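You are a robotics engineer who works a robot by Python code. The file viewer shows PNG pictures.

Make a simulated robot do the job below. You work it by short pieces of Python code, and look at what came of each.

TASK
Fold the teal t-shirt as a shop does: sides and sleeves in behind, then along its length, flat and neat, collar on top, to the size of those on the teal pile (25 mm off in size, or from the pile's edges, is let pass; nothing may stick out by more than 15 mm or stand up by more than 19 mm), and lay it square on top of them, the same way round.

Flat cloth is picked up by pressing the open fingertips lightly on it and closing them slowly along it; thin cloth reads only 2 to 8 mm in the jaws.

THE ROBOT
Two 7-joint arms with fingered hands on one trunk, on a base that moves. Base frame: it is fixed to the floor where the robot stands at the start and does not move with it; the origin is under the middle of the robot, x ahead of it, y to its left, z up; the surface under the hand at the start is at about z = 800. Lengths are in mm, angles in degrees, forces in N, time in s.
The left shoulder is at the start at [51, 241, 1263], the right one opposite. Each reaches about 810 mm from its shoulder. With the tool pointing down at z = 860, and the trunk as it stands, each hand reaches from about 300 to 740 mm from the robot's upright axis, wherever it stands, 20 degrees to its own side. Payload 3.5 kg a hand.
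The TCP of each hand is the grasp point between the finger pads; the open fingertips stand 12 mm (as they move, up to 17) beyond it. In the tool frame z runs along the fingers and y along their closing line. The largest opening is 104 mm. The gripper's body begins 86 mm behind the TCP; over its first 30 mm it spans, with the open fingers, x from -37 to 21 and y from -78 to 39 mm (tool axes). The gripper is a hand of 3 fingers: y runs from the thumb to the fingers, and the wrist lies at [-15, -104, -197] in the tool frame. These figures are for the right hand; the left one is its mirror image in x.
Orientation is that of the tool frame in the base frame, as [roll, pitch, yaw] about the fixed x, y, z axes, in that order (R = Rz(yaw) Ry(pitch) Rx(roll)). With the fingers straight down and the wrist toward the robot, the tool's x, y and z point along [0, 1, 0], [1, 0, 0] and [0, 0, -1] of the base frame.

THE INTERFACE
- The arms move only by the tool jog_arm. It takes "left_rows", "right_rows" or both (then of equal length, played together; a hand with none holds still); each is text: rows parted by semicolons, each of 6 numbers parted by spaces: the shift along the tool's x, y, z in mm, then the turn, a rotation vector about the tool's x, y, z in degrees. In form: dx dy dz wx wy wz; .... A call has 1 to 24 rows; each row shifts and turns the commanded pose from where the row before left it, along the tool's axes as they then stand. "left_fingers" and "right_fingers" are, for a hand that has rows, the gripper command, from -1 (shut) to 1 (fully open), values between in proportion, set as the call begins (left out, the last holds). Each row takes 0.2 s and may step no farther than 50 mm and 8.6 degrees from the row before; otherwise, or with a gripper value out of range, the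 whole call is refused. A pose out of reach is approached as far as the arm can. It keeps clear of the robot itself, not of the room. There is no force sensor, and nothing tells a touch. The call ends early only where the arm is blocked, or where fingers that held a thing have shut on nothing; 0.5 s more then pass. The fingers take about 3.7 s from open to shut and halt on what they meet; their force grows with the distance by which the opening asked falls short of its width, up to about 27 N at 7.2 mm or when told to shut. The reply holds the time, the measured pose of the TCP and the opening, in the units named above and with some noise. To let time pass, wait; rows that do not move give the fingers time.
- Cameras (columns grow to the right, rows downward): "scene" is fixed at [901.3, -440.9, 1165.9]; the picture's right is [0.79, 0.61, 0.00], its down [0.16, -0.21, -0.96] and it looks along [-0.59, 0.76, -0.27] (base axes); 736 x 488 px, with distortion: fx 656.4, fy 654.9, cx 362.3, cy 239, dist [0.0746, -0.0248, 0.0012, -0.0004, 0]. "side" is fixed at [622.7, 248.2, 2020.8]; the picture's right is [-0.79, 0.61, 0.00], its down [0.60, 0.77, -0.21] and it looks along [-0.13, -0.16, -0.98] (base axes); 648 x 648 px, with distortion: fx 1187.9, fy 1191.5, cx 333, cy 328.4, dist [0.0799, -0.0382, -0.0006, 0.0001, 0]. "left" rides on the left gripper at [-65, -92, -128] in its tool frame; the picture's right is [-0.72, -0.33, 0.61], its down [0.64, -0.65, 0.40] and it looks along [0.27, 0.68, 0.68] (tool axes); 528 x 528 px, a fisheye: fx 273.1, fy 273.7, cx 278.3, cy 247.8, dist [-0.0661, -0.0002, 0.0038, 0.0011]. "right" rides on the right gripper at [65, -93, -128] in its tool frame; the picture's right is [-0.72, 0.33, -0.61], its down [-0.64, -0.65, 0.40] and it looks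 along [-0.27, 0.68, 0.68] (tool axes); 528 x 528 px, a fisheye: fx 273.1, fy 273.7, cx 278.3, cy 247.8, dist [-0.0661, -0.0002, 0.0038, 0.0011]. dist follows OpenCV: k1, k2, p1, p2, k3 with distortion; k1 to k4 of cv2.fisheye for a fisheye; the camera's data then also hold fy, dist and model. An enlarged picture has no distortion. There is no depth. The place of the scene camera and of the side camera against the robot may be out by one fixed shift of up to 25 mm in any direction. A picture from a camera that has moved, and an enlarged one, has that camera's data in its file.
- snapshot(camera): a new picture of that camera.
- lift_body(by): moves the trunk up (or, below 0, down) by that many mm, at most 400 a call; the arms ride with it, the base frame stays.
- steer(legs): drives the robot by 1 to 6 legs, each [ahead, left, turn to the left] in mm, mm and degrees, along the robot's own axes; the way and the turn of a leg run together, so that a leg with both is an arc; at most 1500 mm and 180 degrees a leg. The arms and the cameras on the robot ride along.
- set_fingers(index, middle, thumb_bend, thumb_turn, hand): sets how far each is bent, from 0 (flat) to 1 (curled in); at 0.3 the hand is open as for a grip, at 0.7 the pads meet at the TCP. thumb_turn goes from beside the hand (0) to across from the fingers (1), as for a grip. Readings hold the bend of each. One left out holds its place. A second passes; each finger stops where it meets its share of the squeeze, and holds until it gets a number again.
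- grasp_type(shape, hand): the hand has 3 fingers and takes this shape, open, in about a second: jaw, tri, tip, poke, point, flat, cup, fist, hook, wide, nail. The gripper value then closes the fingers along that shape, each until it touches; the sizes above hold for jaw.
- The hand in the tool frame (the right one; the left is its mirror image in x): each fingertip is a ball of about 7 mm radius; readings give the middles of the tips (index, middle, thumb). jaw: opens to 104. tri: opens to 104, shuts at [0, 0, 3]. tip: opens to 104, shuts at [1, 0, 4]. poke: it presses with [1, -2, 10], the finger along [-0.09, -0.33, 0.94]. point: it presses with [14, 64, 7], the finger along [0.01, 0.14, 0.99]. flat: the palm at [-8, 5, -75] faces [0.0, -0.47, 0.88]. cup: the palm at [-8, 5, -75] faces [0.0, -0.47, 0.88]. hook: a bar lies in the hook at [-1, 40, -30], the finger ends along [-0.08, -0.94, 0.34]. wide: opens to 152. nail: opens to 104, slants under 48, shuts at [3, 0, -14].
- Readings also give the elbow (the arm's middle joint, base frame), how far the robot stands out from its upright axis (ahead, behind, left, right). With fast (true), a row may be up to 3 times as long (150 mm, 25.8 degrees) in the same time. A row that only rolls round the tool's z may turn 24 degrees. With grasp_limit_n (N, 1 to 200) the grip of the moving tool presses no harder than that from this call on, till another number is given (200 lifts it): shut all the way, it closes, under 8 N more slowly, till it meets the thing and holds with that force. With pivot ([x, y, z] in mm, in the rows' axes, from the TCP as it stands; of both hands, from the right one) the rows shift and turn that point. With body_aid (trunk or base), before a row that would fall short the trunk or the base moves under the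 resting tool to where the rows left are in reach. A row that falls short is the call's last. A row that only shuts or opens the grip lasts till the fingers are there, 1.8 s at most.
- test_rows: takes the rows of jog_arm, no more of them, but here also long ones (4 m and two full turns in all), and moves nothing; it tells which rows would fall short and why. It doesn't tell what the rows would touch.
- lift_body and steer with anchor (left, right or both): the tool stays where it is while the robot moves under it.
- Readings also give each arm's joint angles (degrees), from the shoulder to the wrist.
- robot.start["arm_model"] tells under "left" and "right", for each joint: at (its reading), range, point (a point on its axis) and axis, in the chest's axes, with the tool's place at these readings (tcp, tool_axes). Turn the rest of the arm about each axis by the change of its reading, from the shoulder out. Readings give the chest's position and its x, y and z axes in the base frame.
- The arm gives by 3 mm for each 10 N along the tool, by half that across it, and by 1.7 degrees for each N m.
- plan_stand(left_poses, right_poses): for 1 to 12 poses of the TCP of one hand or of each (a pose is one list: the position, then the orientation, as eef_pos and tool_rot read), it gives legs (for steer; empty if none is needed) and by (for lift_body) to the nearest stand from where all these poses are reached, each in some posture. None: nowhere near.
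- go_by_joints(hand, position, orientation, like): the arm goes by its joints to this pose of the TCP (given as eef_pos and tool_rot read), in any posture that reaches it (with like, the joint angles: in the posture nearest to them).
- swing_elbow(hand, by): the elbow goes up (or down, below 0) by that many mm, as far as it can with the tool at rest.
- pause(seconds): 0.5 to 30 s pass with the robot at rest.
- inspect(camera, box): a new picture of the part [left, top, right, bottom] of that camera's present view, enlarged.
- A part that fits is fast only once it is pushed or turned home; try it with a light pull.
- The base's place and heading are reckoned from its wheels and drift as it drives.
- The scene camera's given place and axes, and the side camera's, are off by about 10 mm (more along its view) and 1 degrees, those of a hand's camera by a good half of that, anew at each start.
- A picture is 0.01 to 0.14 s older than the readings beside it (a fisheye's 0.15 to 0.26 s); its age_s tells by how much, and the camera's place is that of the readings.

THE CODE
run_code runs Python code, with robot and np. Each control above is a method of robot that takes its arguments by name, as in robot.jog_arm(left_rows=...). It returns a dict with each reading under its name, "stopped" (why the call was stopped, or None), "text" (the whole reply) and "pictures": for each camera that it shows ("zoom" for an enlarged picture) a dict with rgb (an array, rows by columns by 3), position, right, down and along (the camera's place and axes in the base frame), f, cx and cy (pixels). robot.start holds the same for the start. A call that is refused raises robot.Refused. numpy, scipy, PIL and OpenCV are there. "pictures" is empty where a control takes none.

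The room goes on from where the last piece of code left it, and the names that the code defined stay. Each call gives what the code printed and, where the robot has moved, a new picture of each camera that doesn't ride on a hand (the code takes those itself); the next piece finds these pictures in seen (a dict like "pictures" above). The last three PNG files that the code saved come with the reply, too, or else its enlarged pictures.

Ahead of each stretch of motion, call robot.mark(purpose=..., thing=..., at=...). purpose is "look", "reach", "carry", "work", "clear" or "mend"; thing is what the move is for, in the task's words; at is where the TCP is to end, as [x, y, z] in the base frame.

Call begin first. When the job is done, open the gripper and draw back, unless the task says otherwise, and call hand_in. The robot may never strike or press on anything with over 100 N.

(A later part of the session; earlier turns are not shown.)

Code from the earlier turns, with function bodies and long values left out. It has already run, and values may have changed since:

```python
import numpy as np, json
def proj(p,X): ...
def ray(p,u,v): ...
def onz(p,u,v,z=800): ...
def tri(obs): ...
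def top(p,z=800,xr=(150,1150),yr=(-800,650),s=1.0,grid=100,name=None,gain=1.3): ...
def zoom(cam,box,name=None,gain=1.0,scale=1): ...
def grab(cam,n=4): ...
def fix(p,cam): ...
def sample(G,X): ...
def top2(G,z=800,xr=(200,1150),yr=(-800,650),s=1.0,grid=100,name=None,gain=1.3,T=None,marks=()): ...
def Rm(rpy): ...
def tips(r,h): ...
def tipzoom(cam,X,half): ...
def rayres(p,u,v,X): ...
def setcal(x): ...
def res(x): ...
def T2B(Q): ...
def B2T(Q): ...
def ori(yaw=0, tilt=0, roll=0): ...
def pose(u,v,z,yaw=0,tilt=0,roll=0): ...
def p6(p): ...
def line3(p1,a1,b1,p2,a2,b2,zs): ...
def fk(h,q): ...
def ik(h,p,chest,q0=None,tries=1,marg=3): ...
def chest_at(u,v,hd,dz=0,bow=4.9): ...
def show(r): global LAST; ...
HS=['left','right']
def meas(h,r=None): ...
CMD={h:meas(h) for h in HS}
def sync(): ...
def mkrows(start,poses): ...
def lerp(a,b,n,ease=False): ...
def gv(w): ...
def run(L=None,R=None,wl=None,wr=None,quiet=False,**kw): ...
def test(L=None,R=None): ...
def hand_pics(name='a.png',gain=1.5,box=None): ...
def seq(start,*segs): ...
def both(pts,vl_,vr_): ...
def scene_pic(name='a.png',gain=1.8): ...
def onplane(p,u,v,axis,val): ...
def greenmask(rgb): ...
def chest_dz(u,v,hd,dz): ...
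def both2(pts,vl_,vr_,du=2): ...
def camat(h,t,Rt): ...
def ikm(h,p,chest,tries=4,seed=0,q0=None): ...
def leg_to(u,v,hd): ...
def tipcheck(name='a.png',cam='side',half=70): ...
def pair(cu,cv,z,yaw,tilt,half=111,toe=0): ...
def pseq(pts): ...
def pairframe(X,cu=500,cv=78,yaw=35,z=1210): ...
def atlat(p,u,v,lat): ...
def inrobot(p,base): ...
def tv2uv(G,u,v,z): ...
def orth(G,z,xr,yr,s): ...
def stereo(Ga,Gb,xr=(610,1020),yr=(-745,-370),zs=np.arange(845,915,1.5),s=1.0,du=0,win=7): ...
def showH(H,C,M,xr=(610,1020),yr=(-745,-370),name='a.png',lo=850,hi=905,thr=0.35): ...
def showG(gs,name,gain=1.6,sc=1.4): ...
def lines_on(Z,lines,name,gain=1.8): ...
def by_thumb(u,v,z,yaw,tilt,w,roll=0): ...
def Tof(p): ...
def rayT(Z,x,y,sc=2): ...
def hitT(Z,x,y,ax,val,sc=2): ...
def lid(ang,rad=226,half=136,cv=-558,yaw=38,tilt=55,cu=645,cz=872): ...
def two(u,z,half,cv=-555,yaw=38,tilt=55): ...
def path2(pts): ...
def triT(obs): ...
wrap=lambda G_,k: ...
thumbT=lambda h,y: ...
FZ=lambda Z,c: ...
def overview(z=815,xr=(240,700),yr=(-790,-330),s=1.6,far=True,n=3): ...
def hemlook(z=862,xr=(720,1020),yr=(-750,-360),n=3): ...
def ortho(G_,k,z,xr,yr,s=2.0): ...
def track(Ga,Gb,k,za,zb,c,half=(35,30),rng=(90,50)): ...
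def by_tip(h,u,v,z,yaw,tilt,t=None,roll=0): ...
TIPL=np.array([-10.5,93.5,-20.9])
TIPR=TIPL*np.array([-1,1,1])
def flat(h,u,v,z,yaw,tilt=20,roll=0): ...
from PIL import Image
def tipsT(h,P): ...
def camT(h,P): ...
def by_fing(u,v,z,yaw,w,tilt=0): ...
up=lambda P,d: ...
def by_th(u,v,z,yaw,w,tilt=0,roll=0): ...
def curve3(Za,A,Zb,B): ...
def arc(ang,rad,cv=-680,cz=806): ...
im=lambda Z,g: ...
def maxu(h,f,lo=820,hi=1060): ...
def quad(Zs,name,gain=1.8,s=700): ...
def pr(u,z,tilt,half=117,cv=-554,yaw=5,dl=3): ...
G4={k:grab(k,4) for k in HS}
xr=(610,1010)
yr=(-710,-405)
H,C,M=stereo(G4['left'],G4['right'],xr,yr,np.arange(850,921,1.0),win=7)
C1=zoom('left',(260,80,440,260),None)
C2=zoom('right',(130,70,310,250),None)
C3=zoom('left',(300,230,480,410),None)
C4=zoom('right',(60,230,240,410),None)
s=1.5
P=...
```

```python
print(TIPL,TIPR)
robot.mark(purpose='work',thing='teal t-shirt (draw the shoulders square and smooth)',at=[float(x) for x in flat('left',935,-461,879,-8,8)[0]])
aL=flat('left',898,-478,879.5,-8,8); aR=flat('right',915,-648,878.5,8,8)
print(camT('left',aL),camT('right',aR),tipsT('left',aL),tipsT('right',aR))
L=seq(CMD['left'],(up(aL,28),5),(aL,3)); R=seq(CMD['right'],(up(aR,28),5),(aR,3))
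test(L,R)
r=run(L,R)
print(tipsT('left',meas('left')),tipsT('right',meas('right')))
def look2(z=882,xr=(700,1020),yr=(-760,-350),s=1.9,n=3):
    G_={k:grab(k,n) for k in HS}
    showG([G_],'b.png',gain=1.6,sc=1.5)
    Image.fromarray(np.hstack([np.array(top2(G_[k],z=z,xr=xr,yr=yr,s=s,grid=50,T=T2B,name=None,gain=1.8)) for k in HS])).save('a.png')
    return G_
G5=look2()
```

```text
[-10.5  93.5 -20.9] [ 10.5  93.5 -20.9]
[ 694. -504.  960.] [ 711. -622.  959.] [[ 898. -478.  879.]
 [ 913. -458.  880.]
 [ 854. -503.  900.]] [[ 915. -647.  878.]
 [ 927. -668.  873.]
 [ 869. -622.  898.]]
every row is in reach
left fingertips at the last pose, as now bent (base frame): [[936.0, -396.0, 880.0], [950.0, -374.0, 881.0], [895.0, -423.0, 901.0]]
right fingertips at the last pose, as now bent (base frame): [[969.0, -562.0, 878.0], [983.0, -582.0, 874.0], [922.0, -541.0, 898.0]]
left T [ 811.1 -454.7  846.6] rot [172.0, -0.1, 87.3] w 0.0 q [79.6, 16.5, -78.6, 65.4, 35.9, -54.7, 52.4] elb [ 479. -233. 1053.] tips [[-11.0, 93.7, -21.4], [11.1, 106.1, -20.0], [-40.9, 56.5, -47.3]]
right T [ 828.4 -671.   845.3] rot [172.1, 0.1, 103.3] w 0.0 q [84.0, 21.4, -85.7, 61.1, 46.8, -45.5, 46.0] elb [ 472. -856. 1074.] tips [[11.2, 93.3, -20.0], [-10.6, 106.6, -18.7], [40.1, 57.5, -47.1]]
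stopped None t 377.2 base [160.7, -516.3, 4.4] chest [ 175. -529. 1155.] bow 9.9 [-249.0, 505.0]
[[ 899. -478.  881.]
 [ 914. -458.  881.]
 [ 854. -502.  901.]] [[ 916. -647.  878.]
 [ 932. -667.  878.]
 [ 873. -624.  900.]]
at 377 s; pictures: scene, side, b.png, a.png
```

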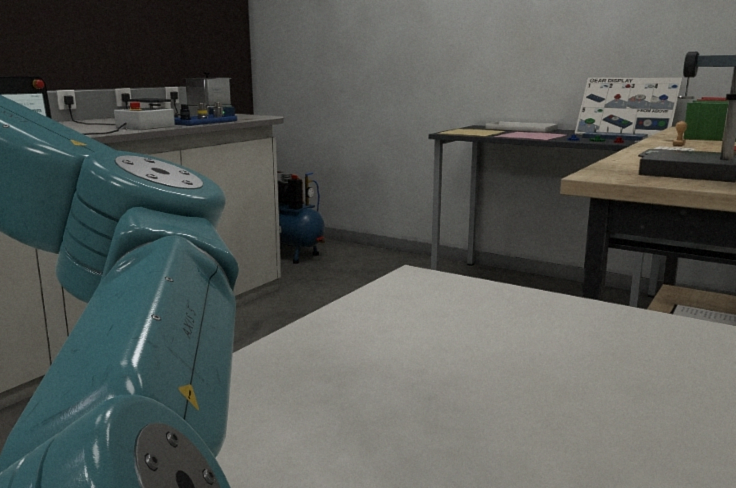

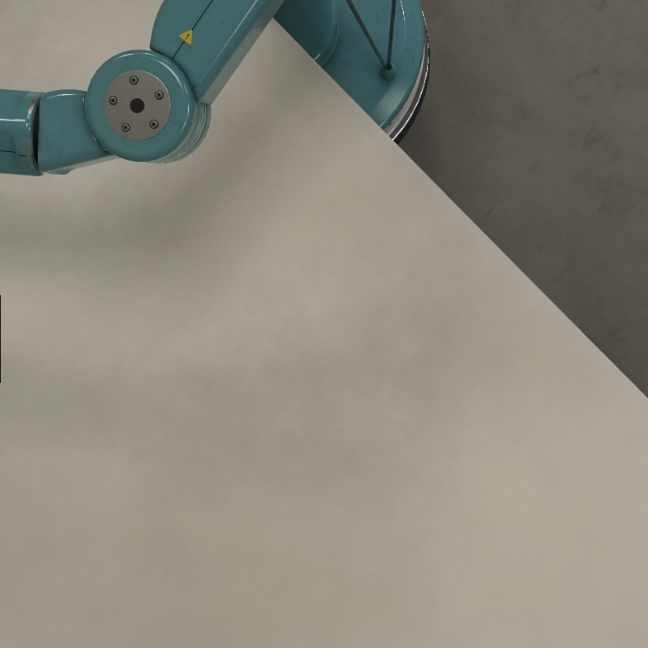

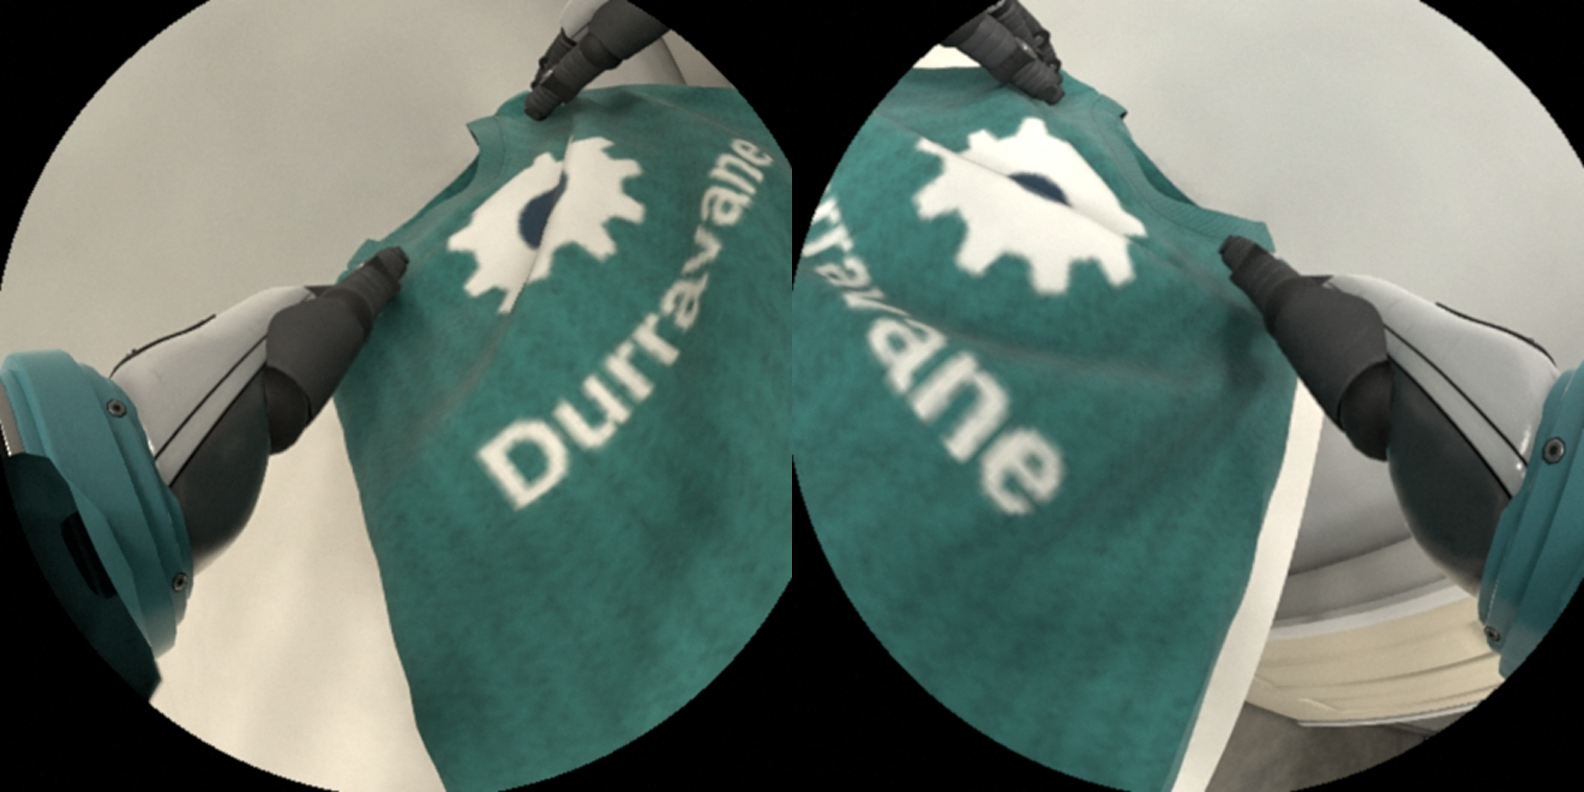

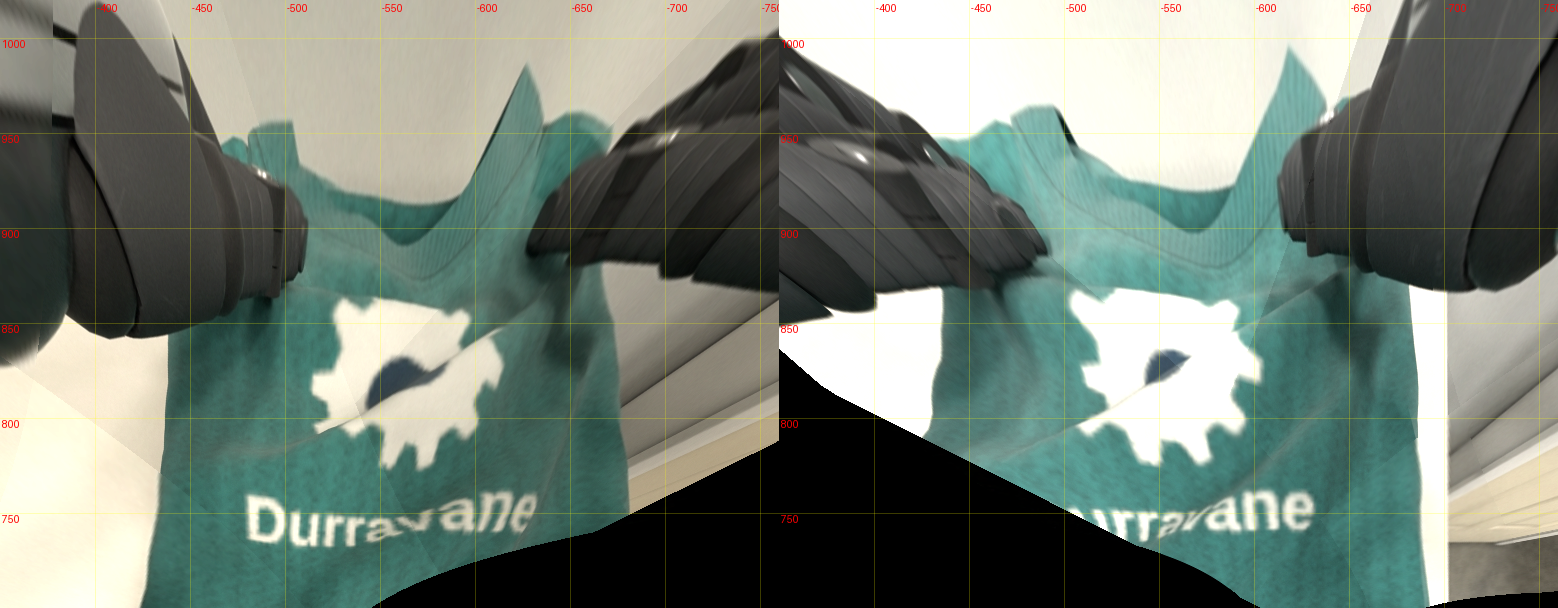

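```python
bL=flat('left',920,-466,880,-8,8); bR=flat('right',918,-652,877.5,8,8)
L=seq(CMD['left'],(bL,5)); R=seq(CMD['right'],(bR,5))
r=run(L,R)
print(tipsT('left',meas('left')),tipsT('right',meas('right')))
G5=look2()
```

```text
left T [ 832.5 -442.5  846.9] rot [172.0, -0.1, 87.2] w 0.0 q [80.4, 14.5, -77.6, 57.4, 39.3, -50.7, 46.5] elb [ 482. -243. 1058.] tips [[-11.4, 92.9, -21.5], [11.0, 106.0, -19.1], [-40.9, 56.5, -47.3]]
right T [ 831.2 -674.6  843.8] rot [172.0, 0.0, 103.3] w 0.0 q [83.8, 21.3, -85.5, 59.9, 47.4, -44.7, 44.9] elb [ 472. -856. 1073.] tips [[11.1, 93.4, -21.1], [-10.6, 106.6, -18.7], [40.1, 57.5, -47.1]]
stopped None t 378.8 base [160.7, -516.3, 4.4] chest [ 175. -529. 1155.] bow 9.9 [-249.0, 505.0]
[[ 919. -466.  881.]
 [ 935. -446.  881.]
 [ 876. -490.  902.]] [[ 918. -651.  878.]
 [ 935. -671.  877.]
 [ 875. -628.  898.]]
at 379 s; pictures: scene, side, b.png, a.png
```

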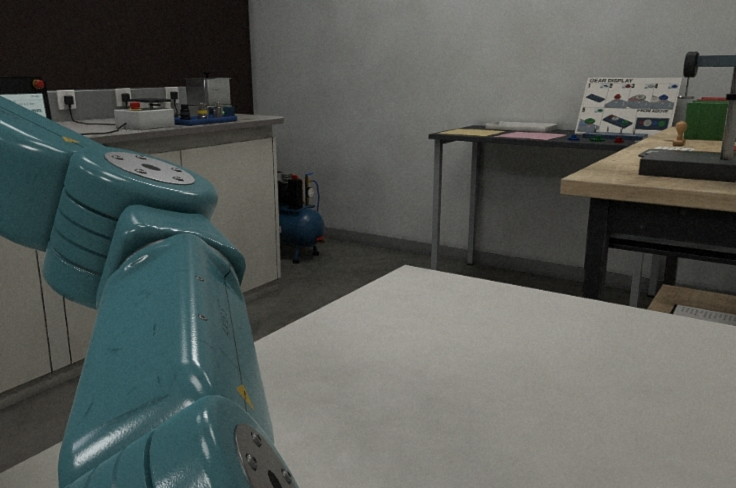

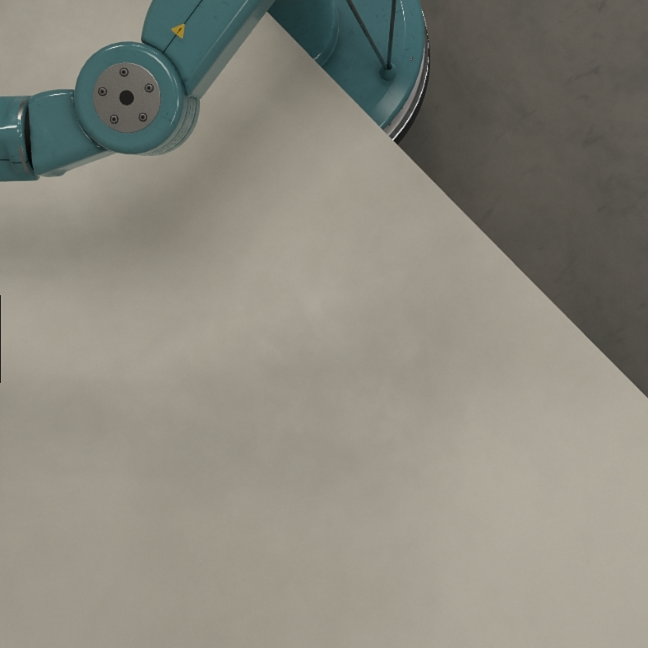

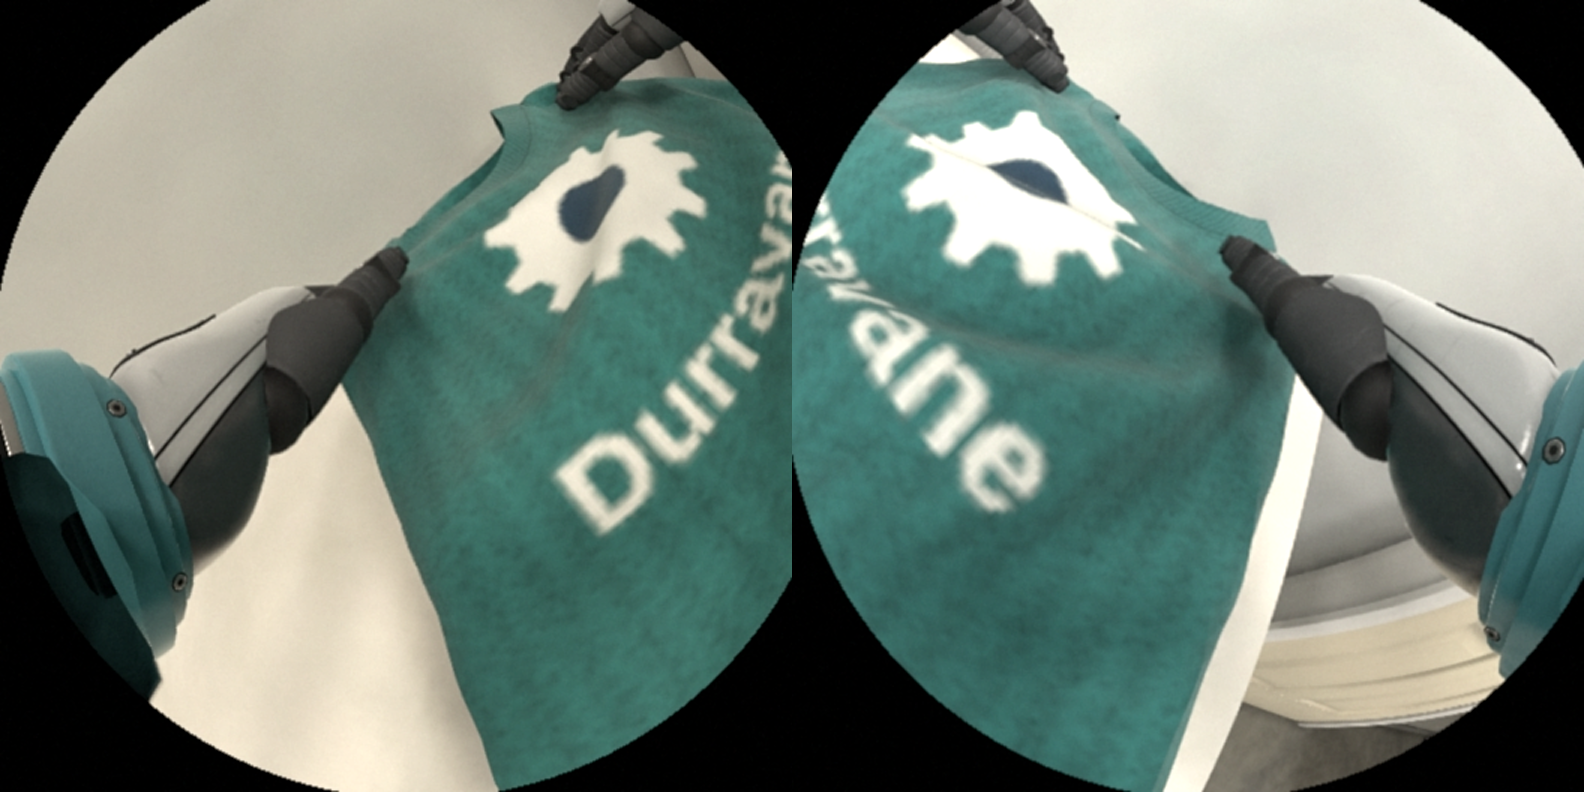

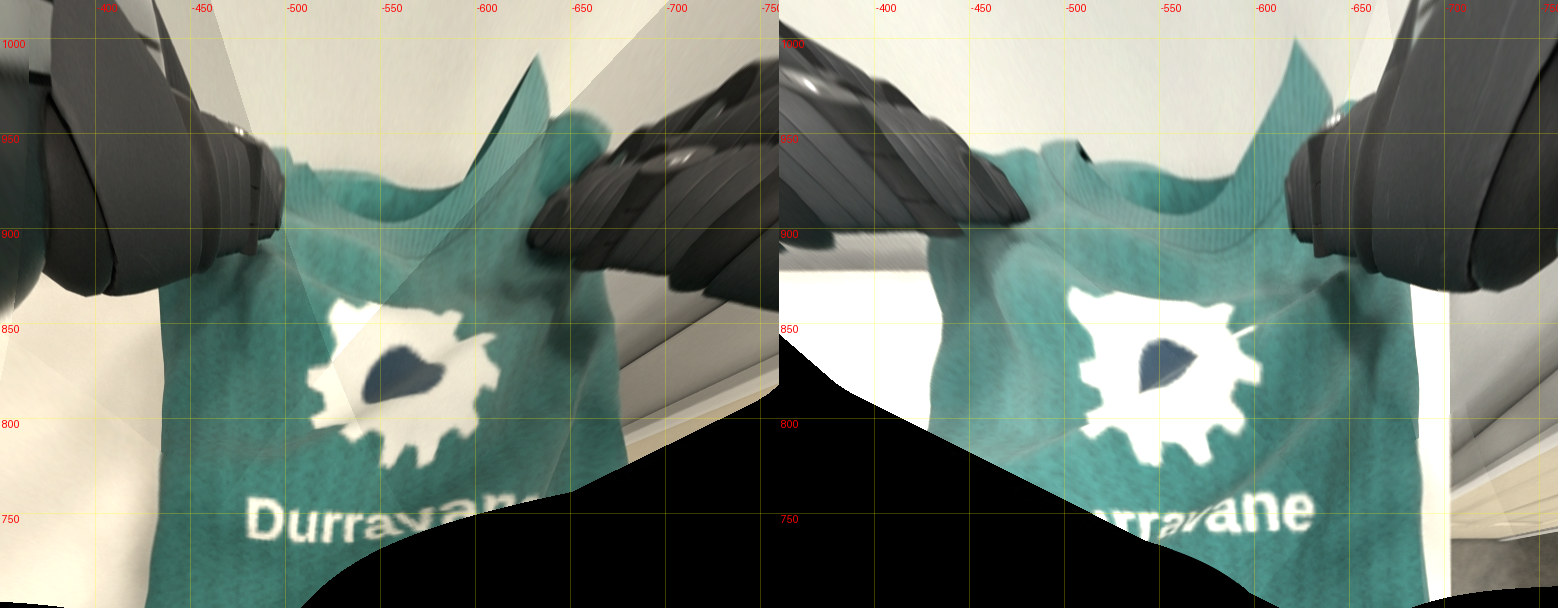

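```python
C1=zoom('left',(230,50,390,210),None); C2=zoom('right',(140,20,260,140),None)
quad([C1,C2],'b.png',gain=2.0,s=792)
```

```text
at 379 s; pictures: b.png
```

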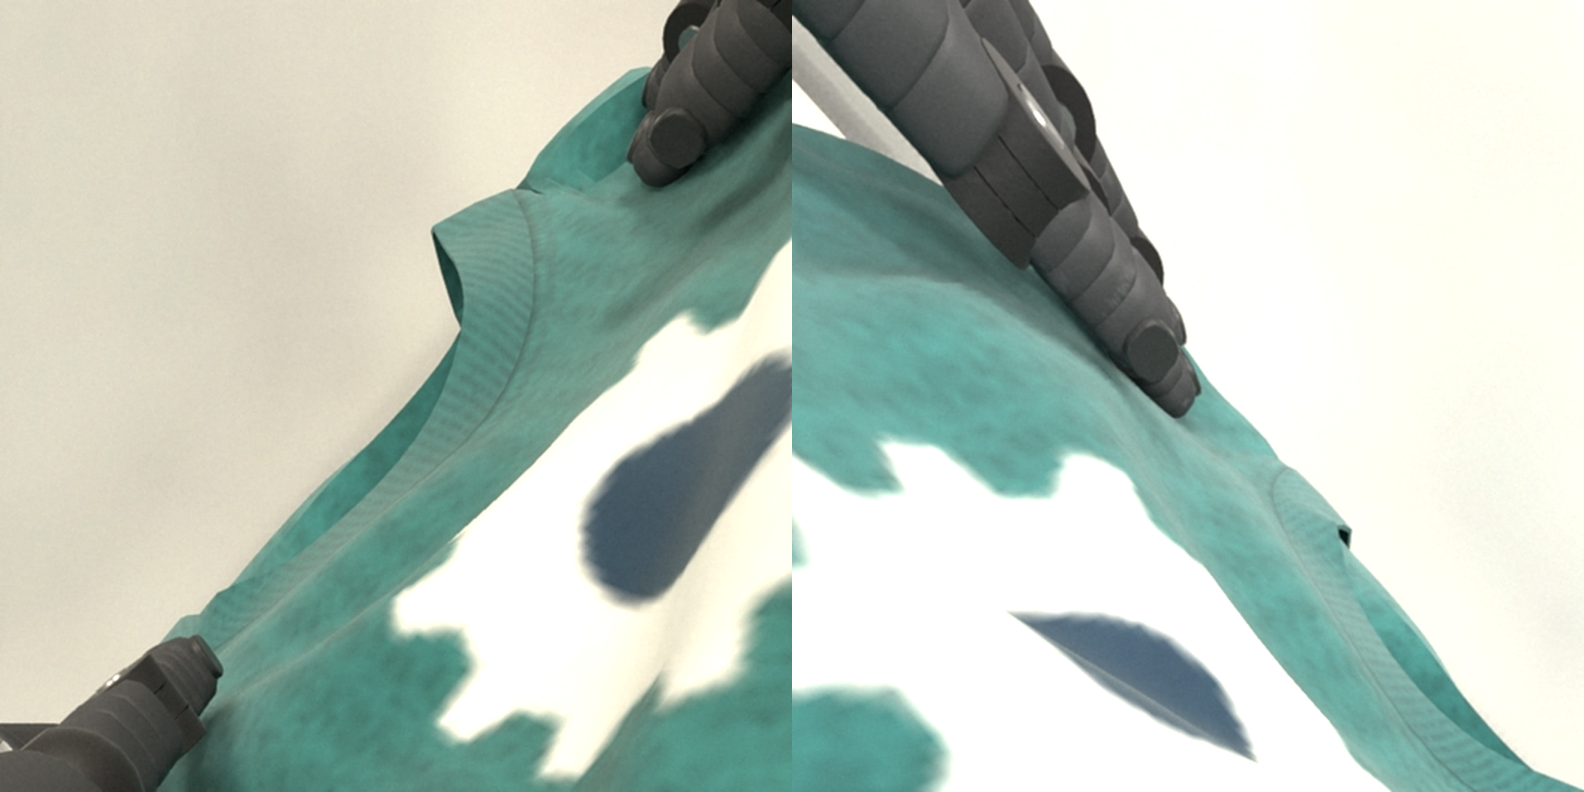

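```python
print(triT([(C1,190,615,1.5),(C2,1351-792,531,1.5)]))
print(triT([(C1,218,593,1.5),(C2,1350-792,548,1.5)]))
for z in (870,875,880): print(z,hitT(C2,1351-792,531,2,z,1.5),hitT(C2,1283-792,462,2,z,1.5),hitT(C1,433,231,2,z+8,1.5))
```

```text
(array([ 945., -503.,  876.]), [2.4, 2.4])
(array([ 934., -511.,  878.]), [1.5, 1.5])
870 [ 970. -491.  870.] [ 964. -467.  870.] [ 984. -624.  878.]
875 [ 956. -498.  875.] [ 950. -476.  875.] [ 968. -616.  883.]
880 [ 941. -506.  880.] [ 936. -485.  880.] [ 952. -608.  888.]
at 379 s; pictures: none, as the robot has not moved
```

```python
L=seq(CMD['left'],(flat('left',920,-466,877.3,-8,8),1),(flat('left',937,-460,877.3,-8,8),4))
test(L,None)
r=run(L,None)
print(tipsT('left',meas('left')),tipsT('right',meas('right')))
G5=look2()
```

```text
every row is in reach
left fingertips at the last pose, as now bent (base frame): [[974.0, -374.0, 878.0], [988.0, -353.0, 877.0], [933.0, -402.0, 898.0]]
left T [ 850.  -437.2  843.9] rot [172.1, -0.1, 87.2] w 0.0 q [81.1, 11.2, -76.8, 48.4, 42.4, -47.0, 40.9] elb [ 485. -261. 1061.] tips [[-11.2, 95.5, -24.5], [11.0, 106.0, -19.1], [-40.9, 56.5, -47.3]]
right T [ 831.2 -674.5  844. ] rot [172.1, 0.0, 103.3] w 0.0 q [83.9, 21.3, -85.5, 60.0, 47.4, -44.8, 44.9] elb [ 472. -856. 1073.] tips [[10.2, 93.2, -19.8], [-10.6, 106.6, -18.7], [40.1, 57.5, -47.1]]
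stopped None t 380.4 base [160.7, -516.3, 4.4] chest [ 175. -529. 1155.] bow 9.9 [-249.0, 505.0]
[[ 939. -461.  881.]
 [ 953. -441.  877.]
 [ 893. -485.  898.]] [[ 918. -652.  876.]
 [ 935. -670.  877.]
 [ 875. -628.  899.]]
at 380 s; pictures: scene, side, b.png, a.png
```

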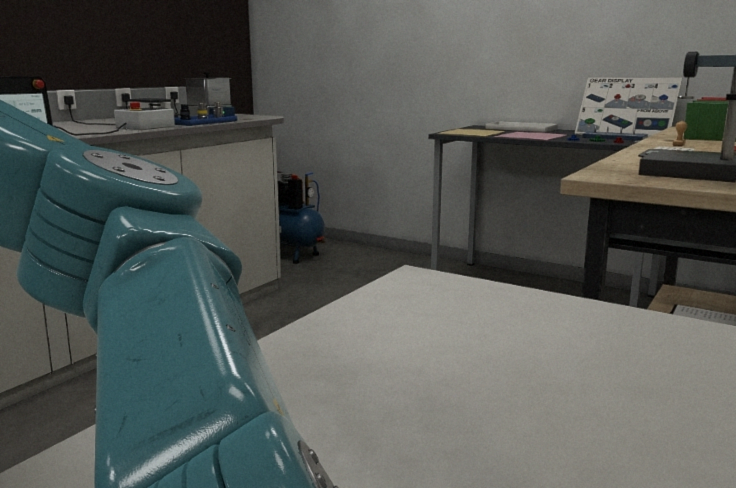

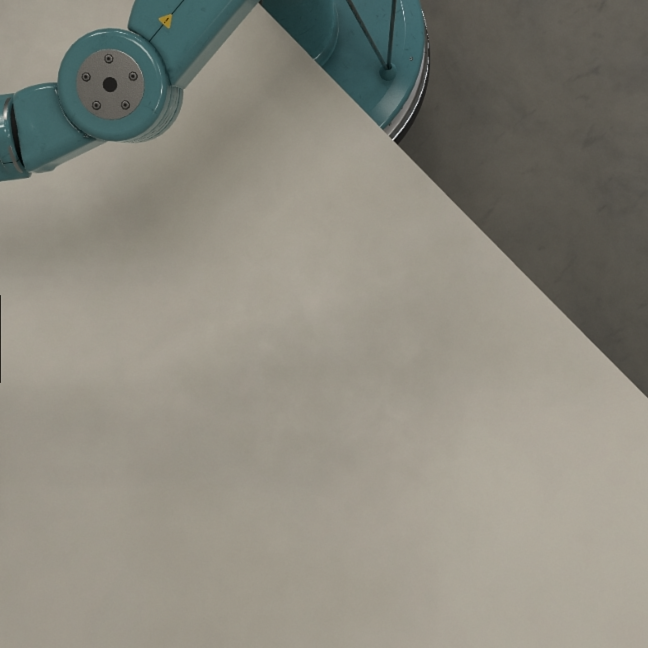

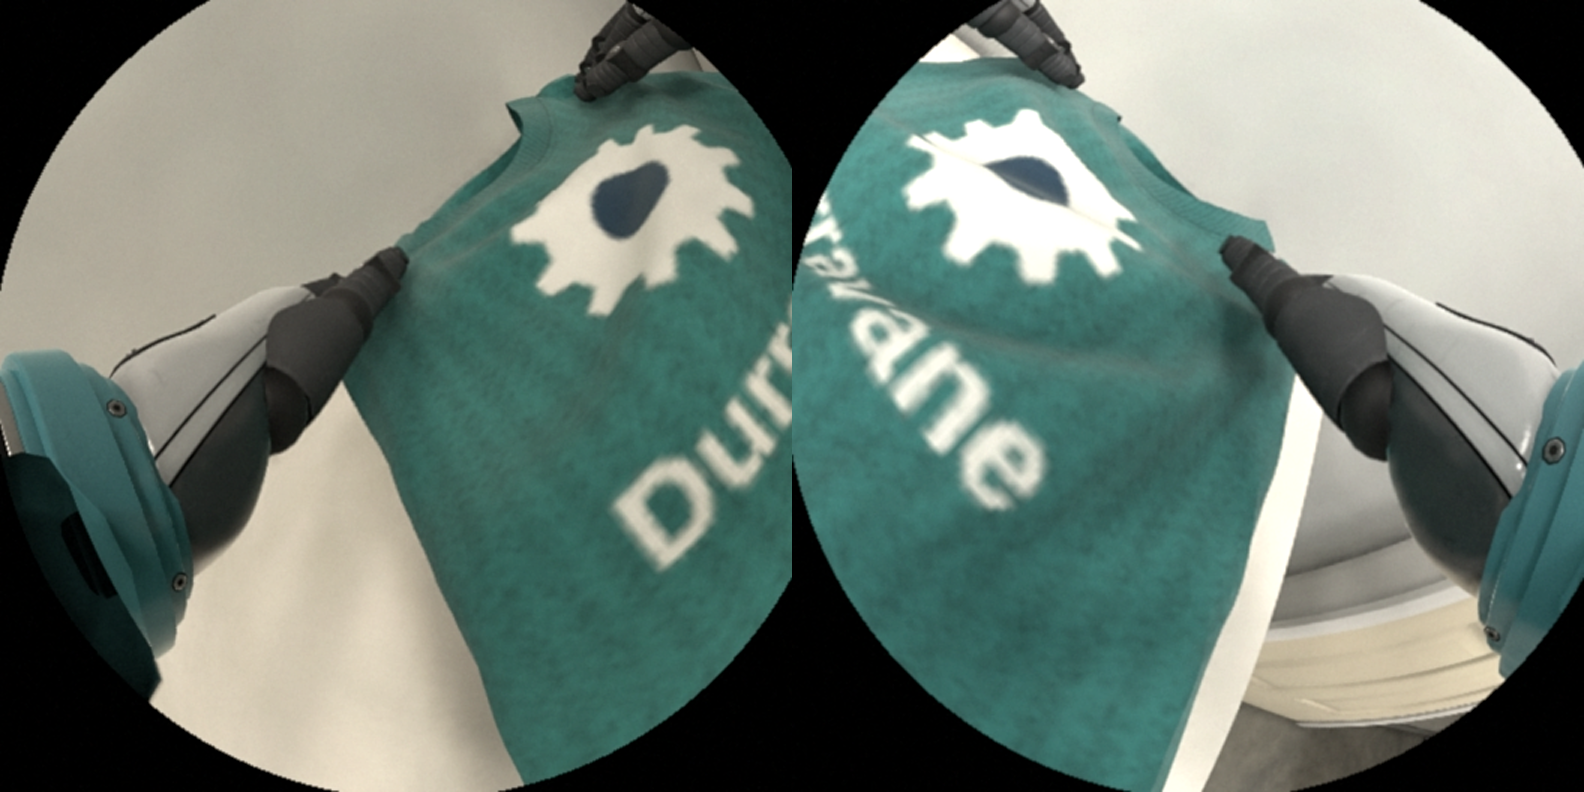

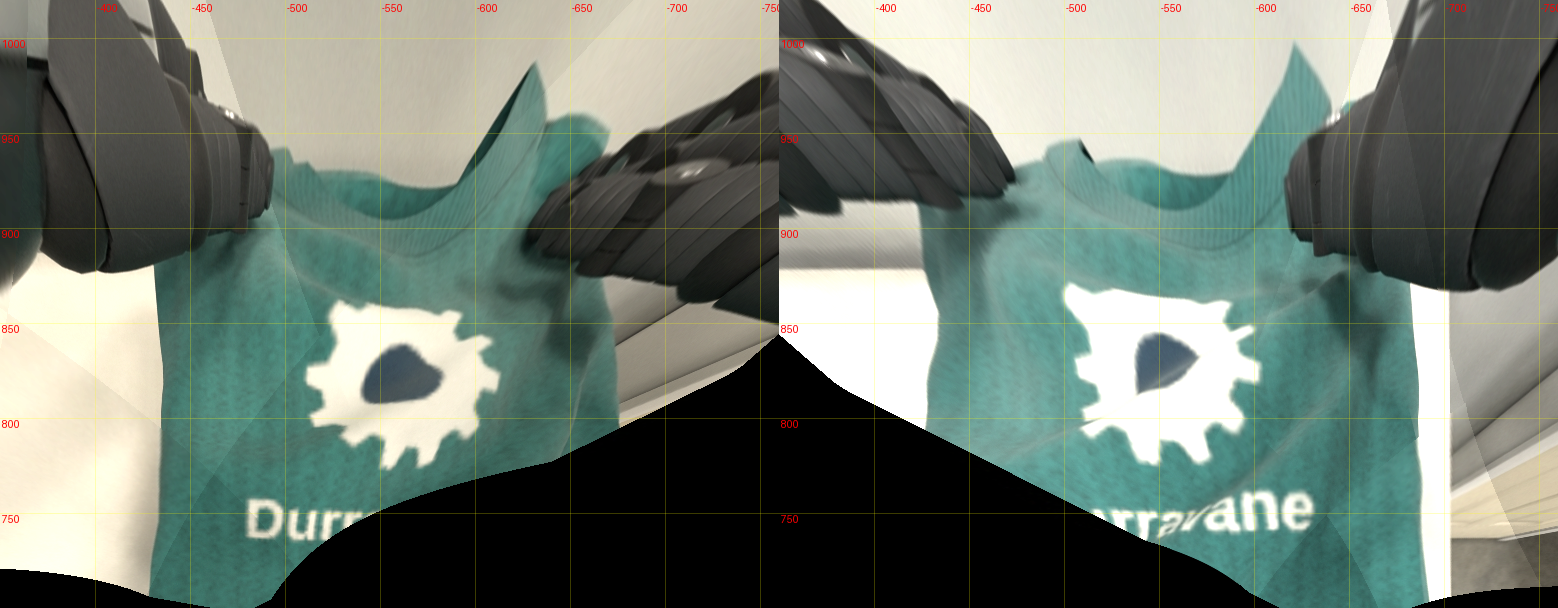

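```python
robot.mark(purpose='look',thing='teal t-shirt (far end and heights)',at=[float(x) for x in T2B([835,-415,995])])
for tl in (-20,-12):
    L=seq(CMD['left'],(up(CMD['left'],25),2),(pose(835,-415,995,-5,tl),5))
    R=seq(CMD['right'],(up(CMD['right'],25),2),(pose(835,-699,995,5,tl),5))
    print(camT('left',L[-1]),camT('right',R[-1])); test(L,R)
```

```text
[ 787. -476. 1147.] [ 787. -638. 1147.]
left hand would fall short: row 6, 7 (row 6: the arm is stretched; short by 26.0 mm and 6.0 degrees; no clear posture reaches the last pose from here; it does with the base 100.0 mm ahead and 0.0 to the left; it does with the tool turned by [0.0, -30.0, 0.0] degrees about the base axes; with body_aid the robot looks for a place from which the rows are in reach)
right hand would fall short: row 6, 7 (row 6: the arm is stretched; short by 15.0 mm and 3.0 degrees; no clear posture reaches the last pose from here; it does with the base 100.0 mm ahead and 0.0 to the left; it does with the tool turned by [23.0, -17.0, -7.0] degrees about the base axes; with body_aid the robot looks for a place from which the rows are in reach)
left fingertips at the last pose, as now bent (base frame): [[968.0, -349.0, 986.0], [975.0, -327.0, 977.0], [939.0, -379.0, 1020.0]]
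right fingertips at the last pose, as now bent (base frame): [[985.0, -593.0, 982.0], [1001.0, -613.0, 977.0], [956.0, -569.0, 1020.0]]
[ 766. -474. 1139.] [ 766. -640. 1139.]
left hand would fall short: row 7 (row 7: the arm is stretched; short by 14.0 mm and 2.0 degrees; the last pose is in reach with the trunk moved by -50.0 mm; with body_aid the robot looks for a place from which the rows are in reach)
right hand would fall short: row 7 (row 7: the arm is stretched; short by 9.0 mm and 1.0 degrees; the last pose is in reach with the trunk moved by -50.0 mm; with body_aid the robot looks for a place from which the rows are in reach)
left fingertips at the last pose, as now bent (base frame): [[968.0, -349.0, 1000.0], [976.0, -327.0, 992.0], [934.0, -379.0, 1029.0]]
right fingertips at the last pose, as now bent (base frame): [[986.0, -593.0, 995.0], [1003.0, -612.0, 992.0], [952.0, -570.0, 1030.0]]
at 380 s; pictures: scene, side
```

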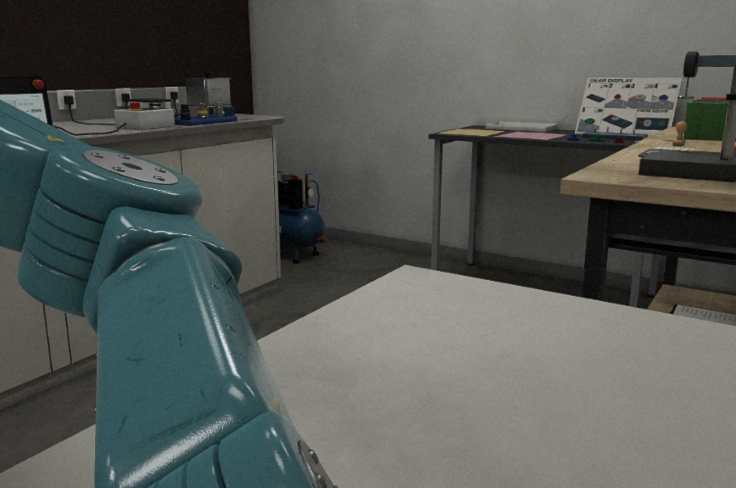

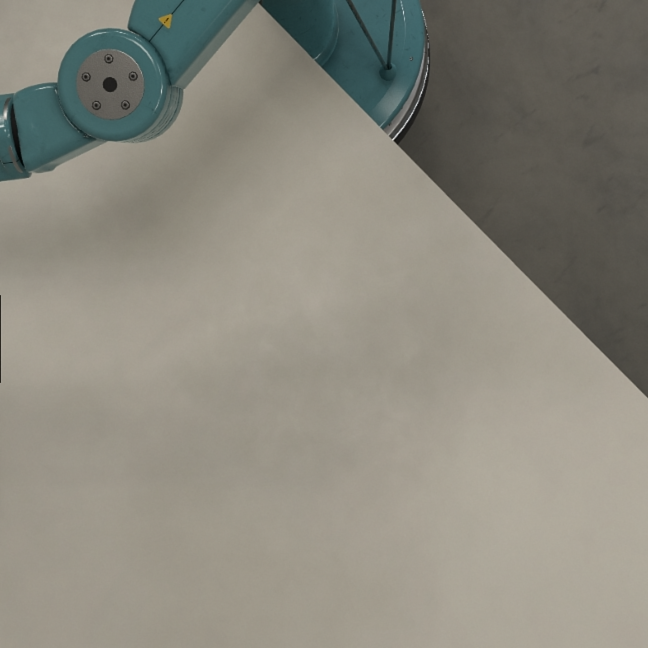

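```python
L=seq(CMD['left'],(up(CMD['left'],25),2),(pose(815,-392,965,-3,-8),4))
R=seq(CMD['right'],(up(CMD['right'],25),2),(pose(815,-722,965,3,-8),4))
robot.mark(purpose='look',thing='teal t-shirt (far end and heights)',at=[float(x) for x in L[-1][0]])
print(camT('left',L[-1]),camT('right',R[-1])); test(L,R)
r=run(L,R)
G6=look2(z=875,xr=(720,1030),n=4)
xr=(740,1010); yr=(-710,-405)
H,C,M=stereo(G6['left'],G6['right'],xr,yr,np.arange(850,915,1.0),win=6)
showH(H,C,M,xr,yr,'c.png',860,905)
```

```text
[ 738. -453. 1105.] [ 738. -661. 1105.]
every row is in reach
left fingertips at the last pose, as now bent (base frame): [[946.0, -324.0, 977.0], [954.0, -302.0, 969.0], [911.0, -355.0, 1004.0]]
right fingertips at the last pose, as now bent (base frame): [[968.0, -621.0, 971.0], [985.0, -641.0, 969.0], [934.0, -597.0, 1004.0]]
left T [ 815.5 -392.   964.8] rot [-172.1, 0.2, 92.2] w 0.0 q [95.0, 14.9, -72.0, 50.3, 60.6, -74.6, 32.0] elb [ 496. -241. 1135.] tips [[-10.9, 96.0, -23.9], [11.0, 106.0, -19.1], [-40.9, 56.5, -47.3]]
right T [ 815.8 -721.8  964.6] rot [-172.0, -0.1, 98.1] w 0.0 q [97.9, 19.9, -79.0, 49.9, 69.1, -70.5, 27.3] elb [ 483. -849. 1147.] tips [[11.5, 93.0, -20.9], [-10.6, 106.6, -18.7], [40.1, 57.5, -47.1]]
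stopped None t 382.2 base [160.7, -516.3, 4.4] chest [ 175. -529. 1155.] bow 9.9 [-249.0, 505.0]
at 382 s; pictures: scene, side, b.png, a.png, c.png
```

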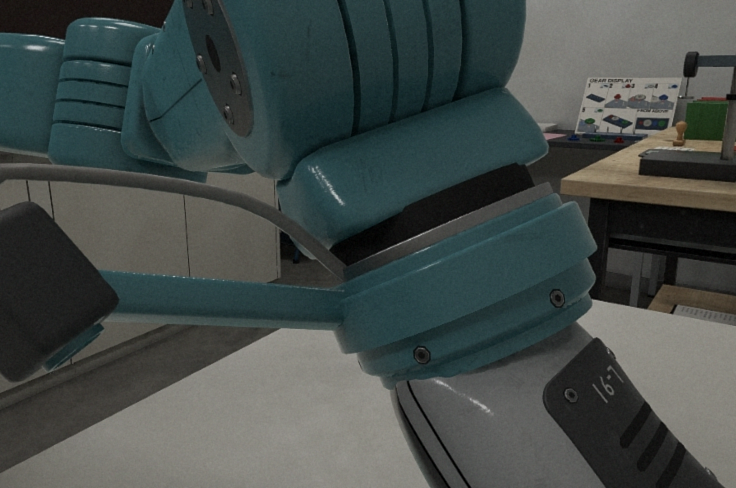

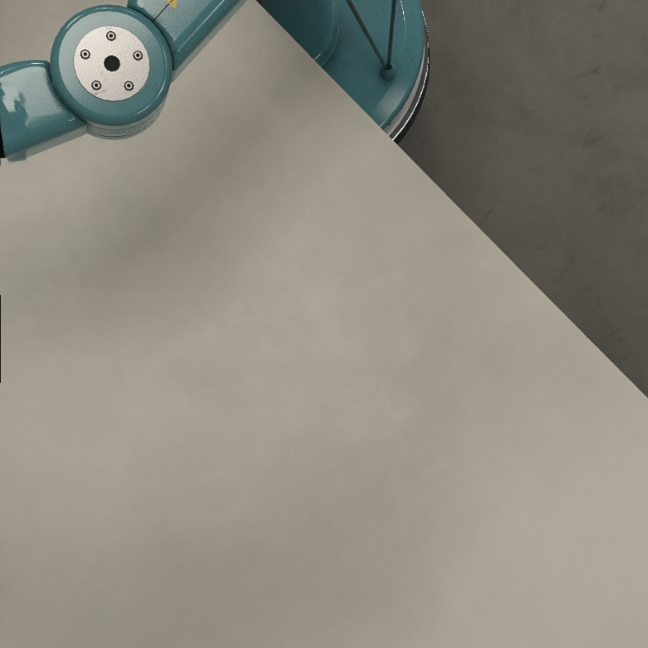

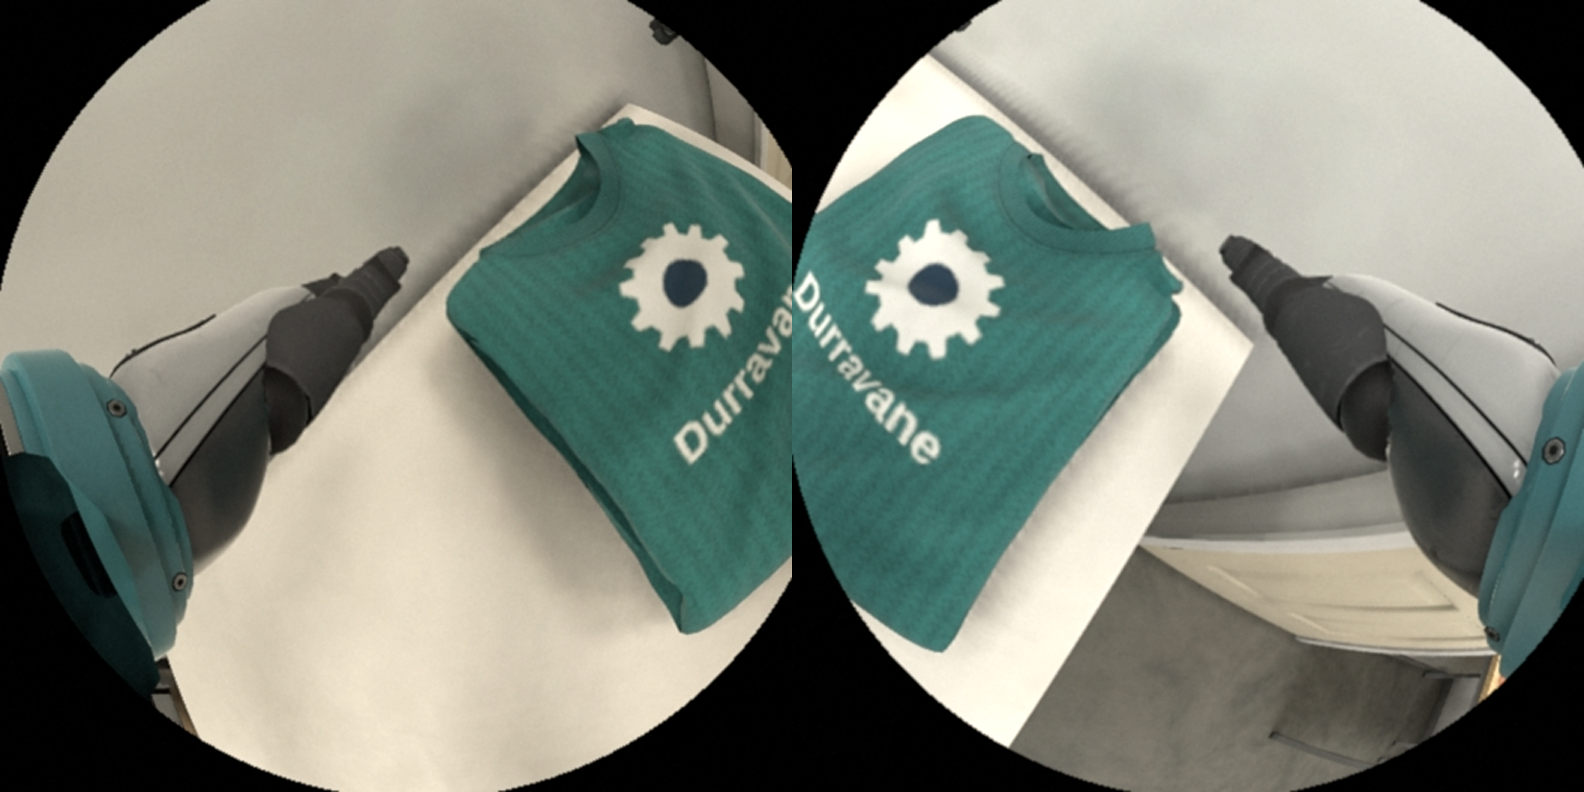

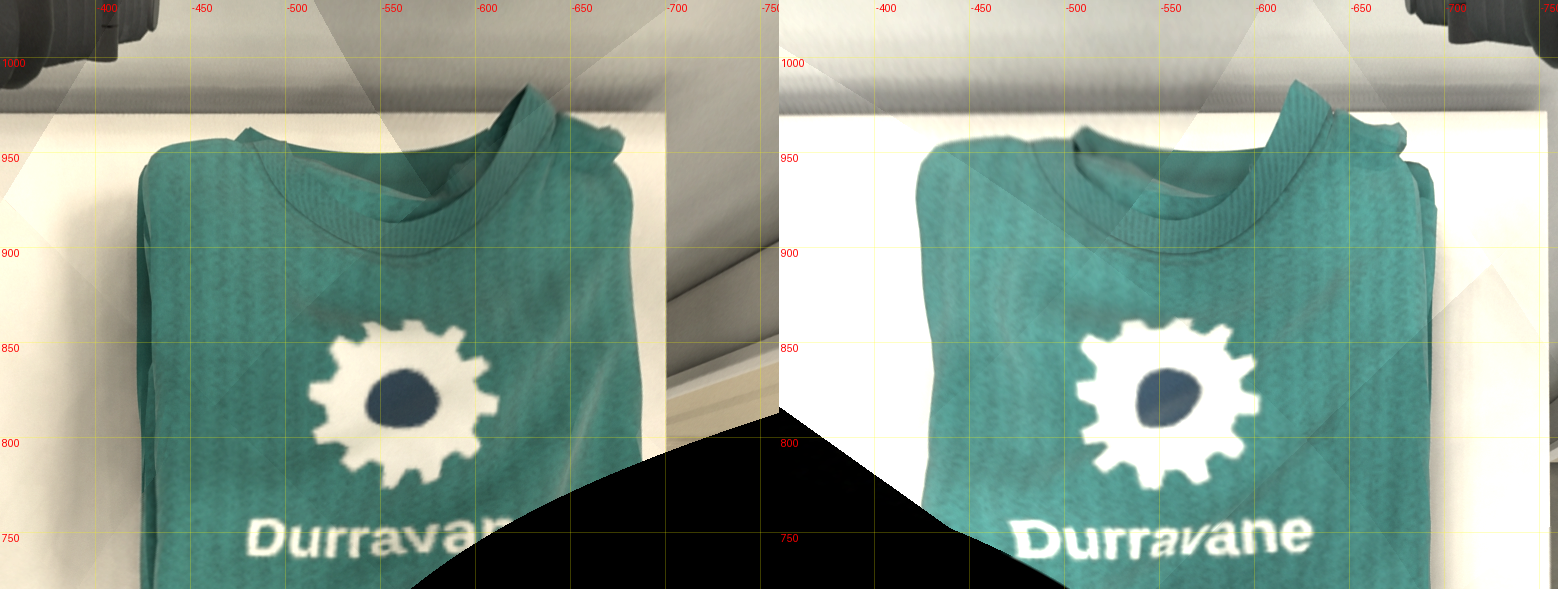

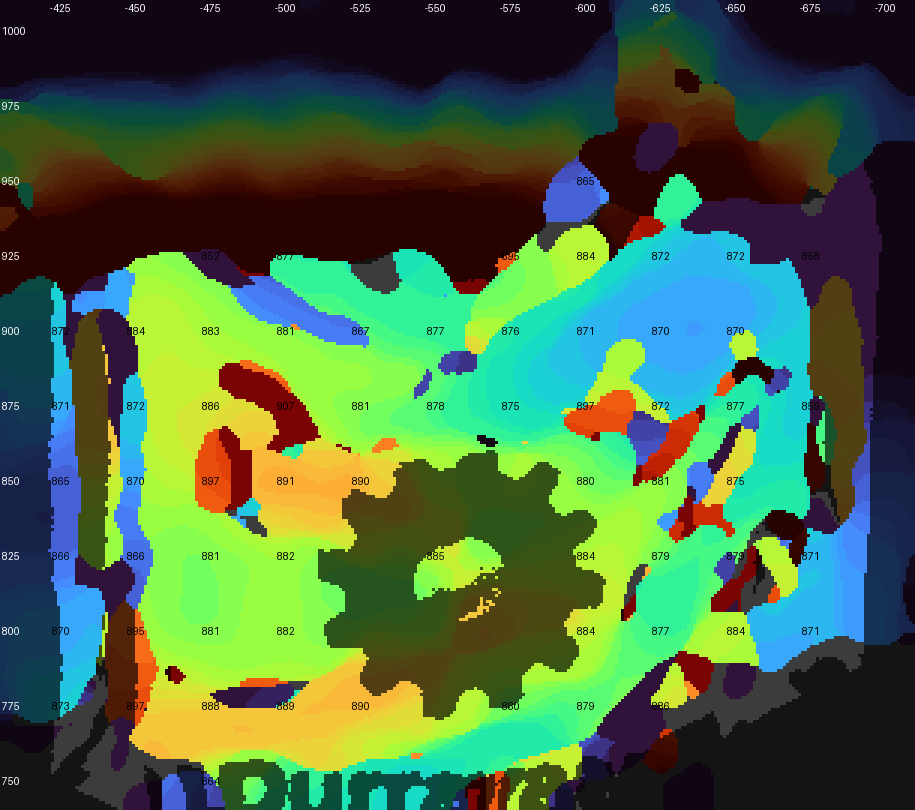

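```python
C1=zoom('left',(290,110,400,220),None); C2=zoom('right',(105,65,215,175),None)
C3=zoom('left',(355,60,455,160),None); C4=zoom('right',(185,130,285,230),None)
quad([C1,C2,C3,C4],'a.png',gain=2.2,s=792)
C5=zoom('left',(285,170,425,310),None); C6=zoom('left',(350,290,490,430),None)
C7=zoom('right',(140,180,280,320),None); C8=zoom('right',(50,300,190,440),None)
quad([C5,C7,C6,C8],'b.png',gain=2.2,s=792)
```

```text
at 382 s; pictures: a.png, b.png
```

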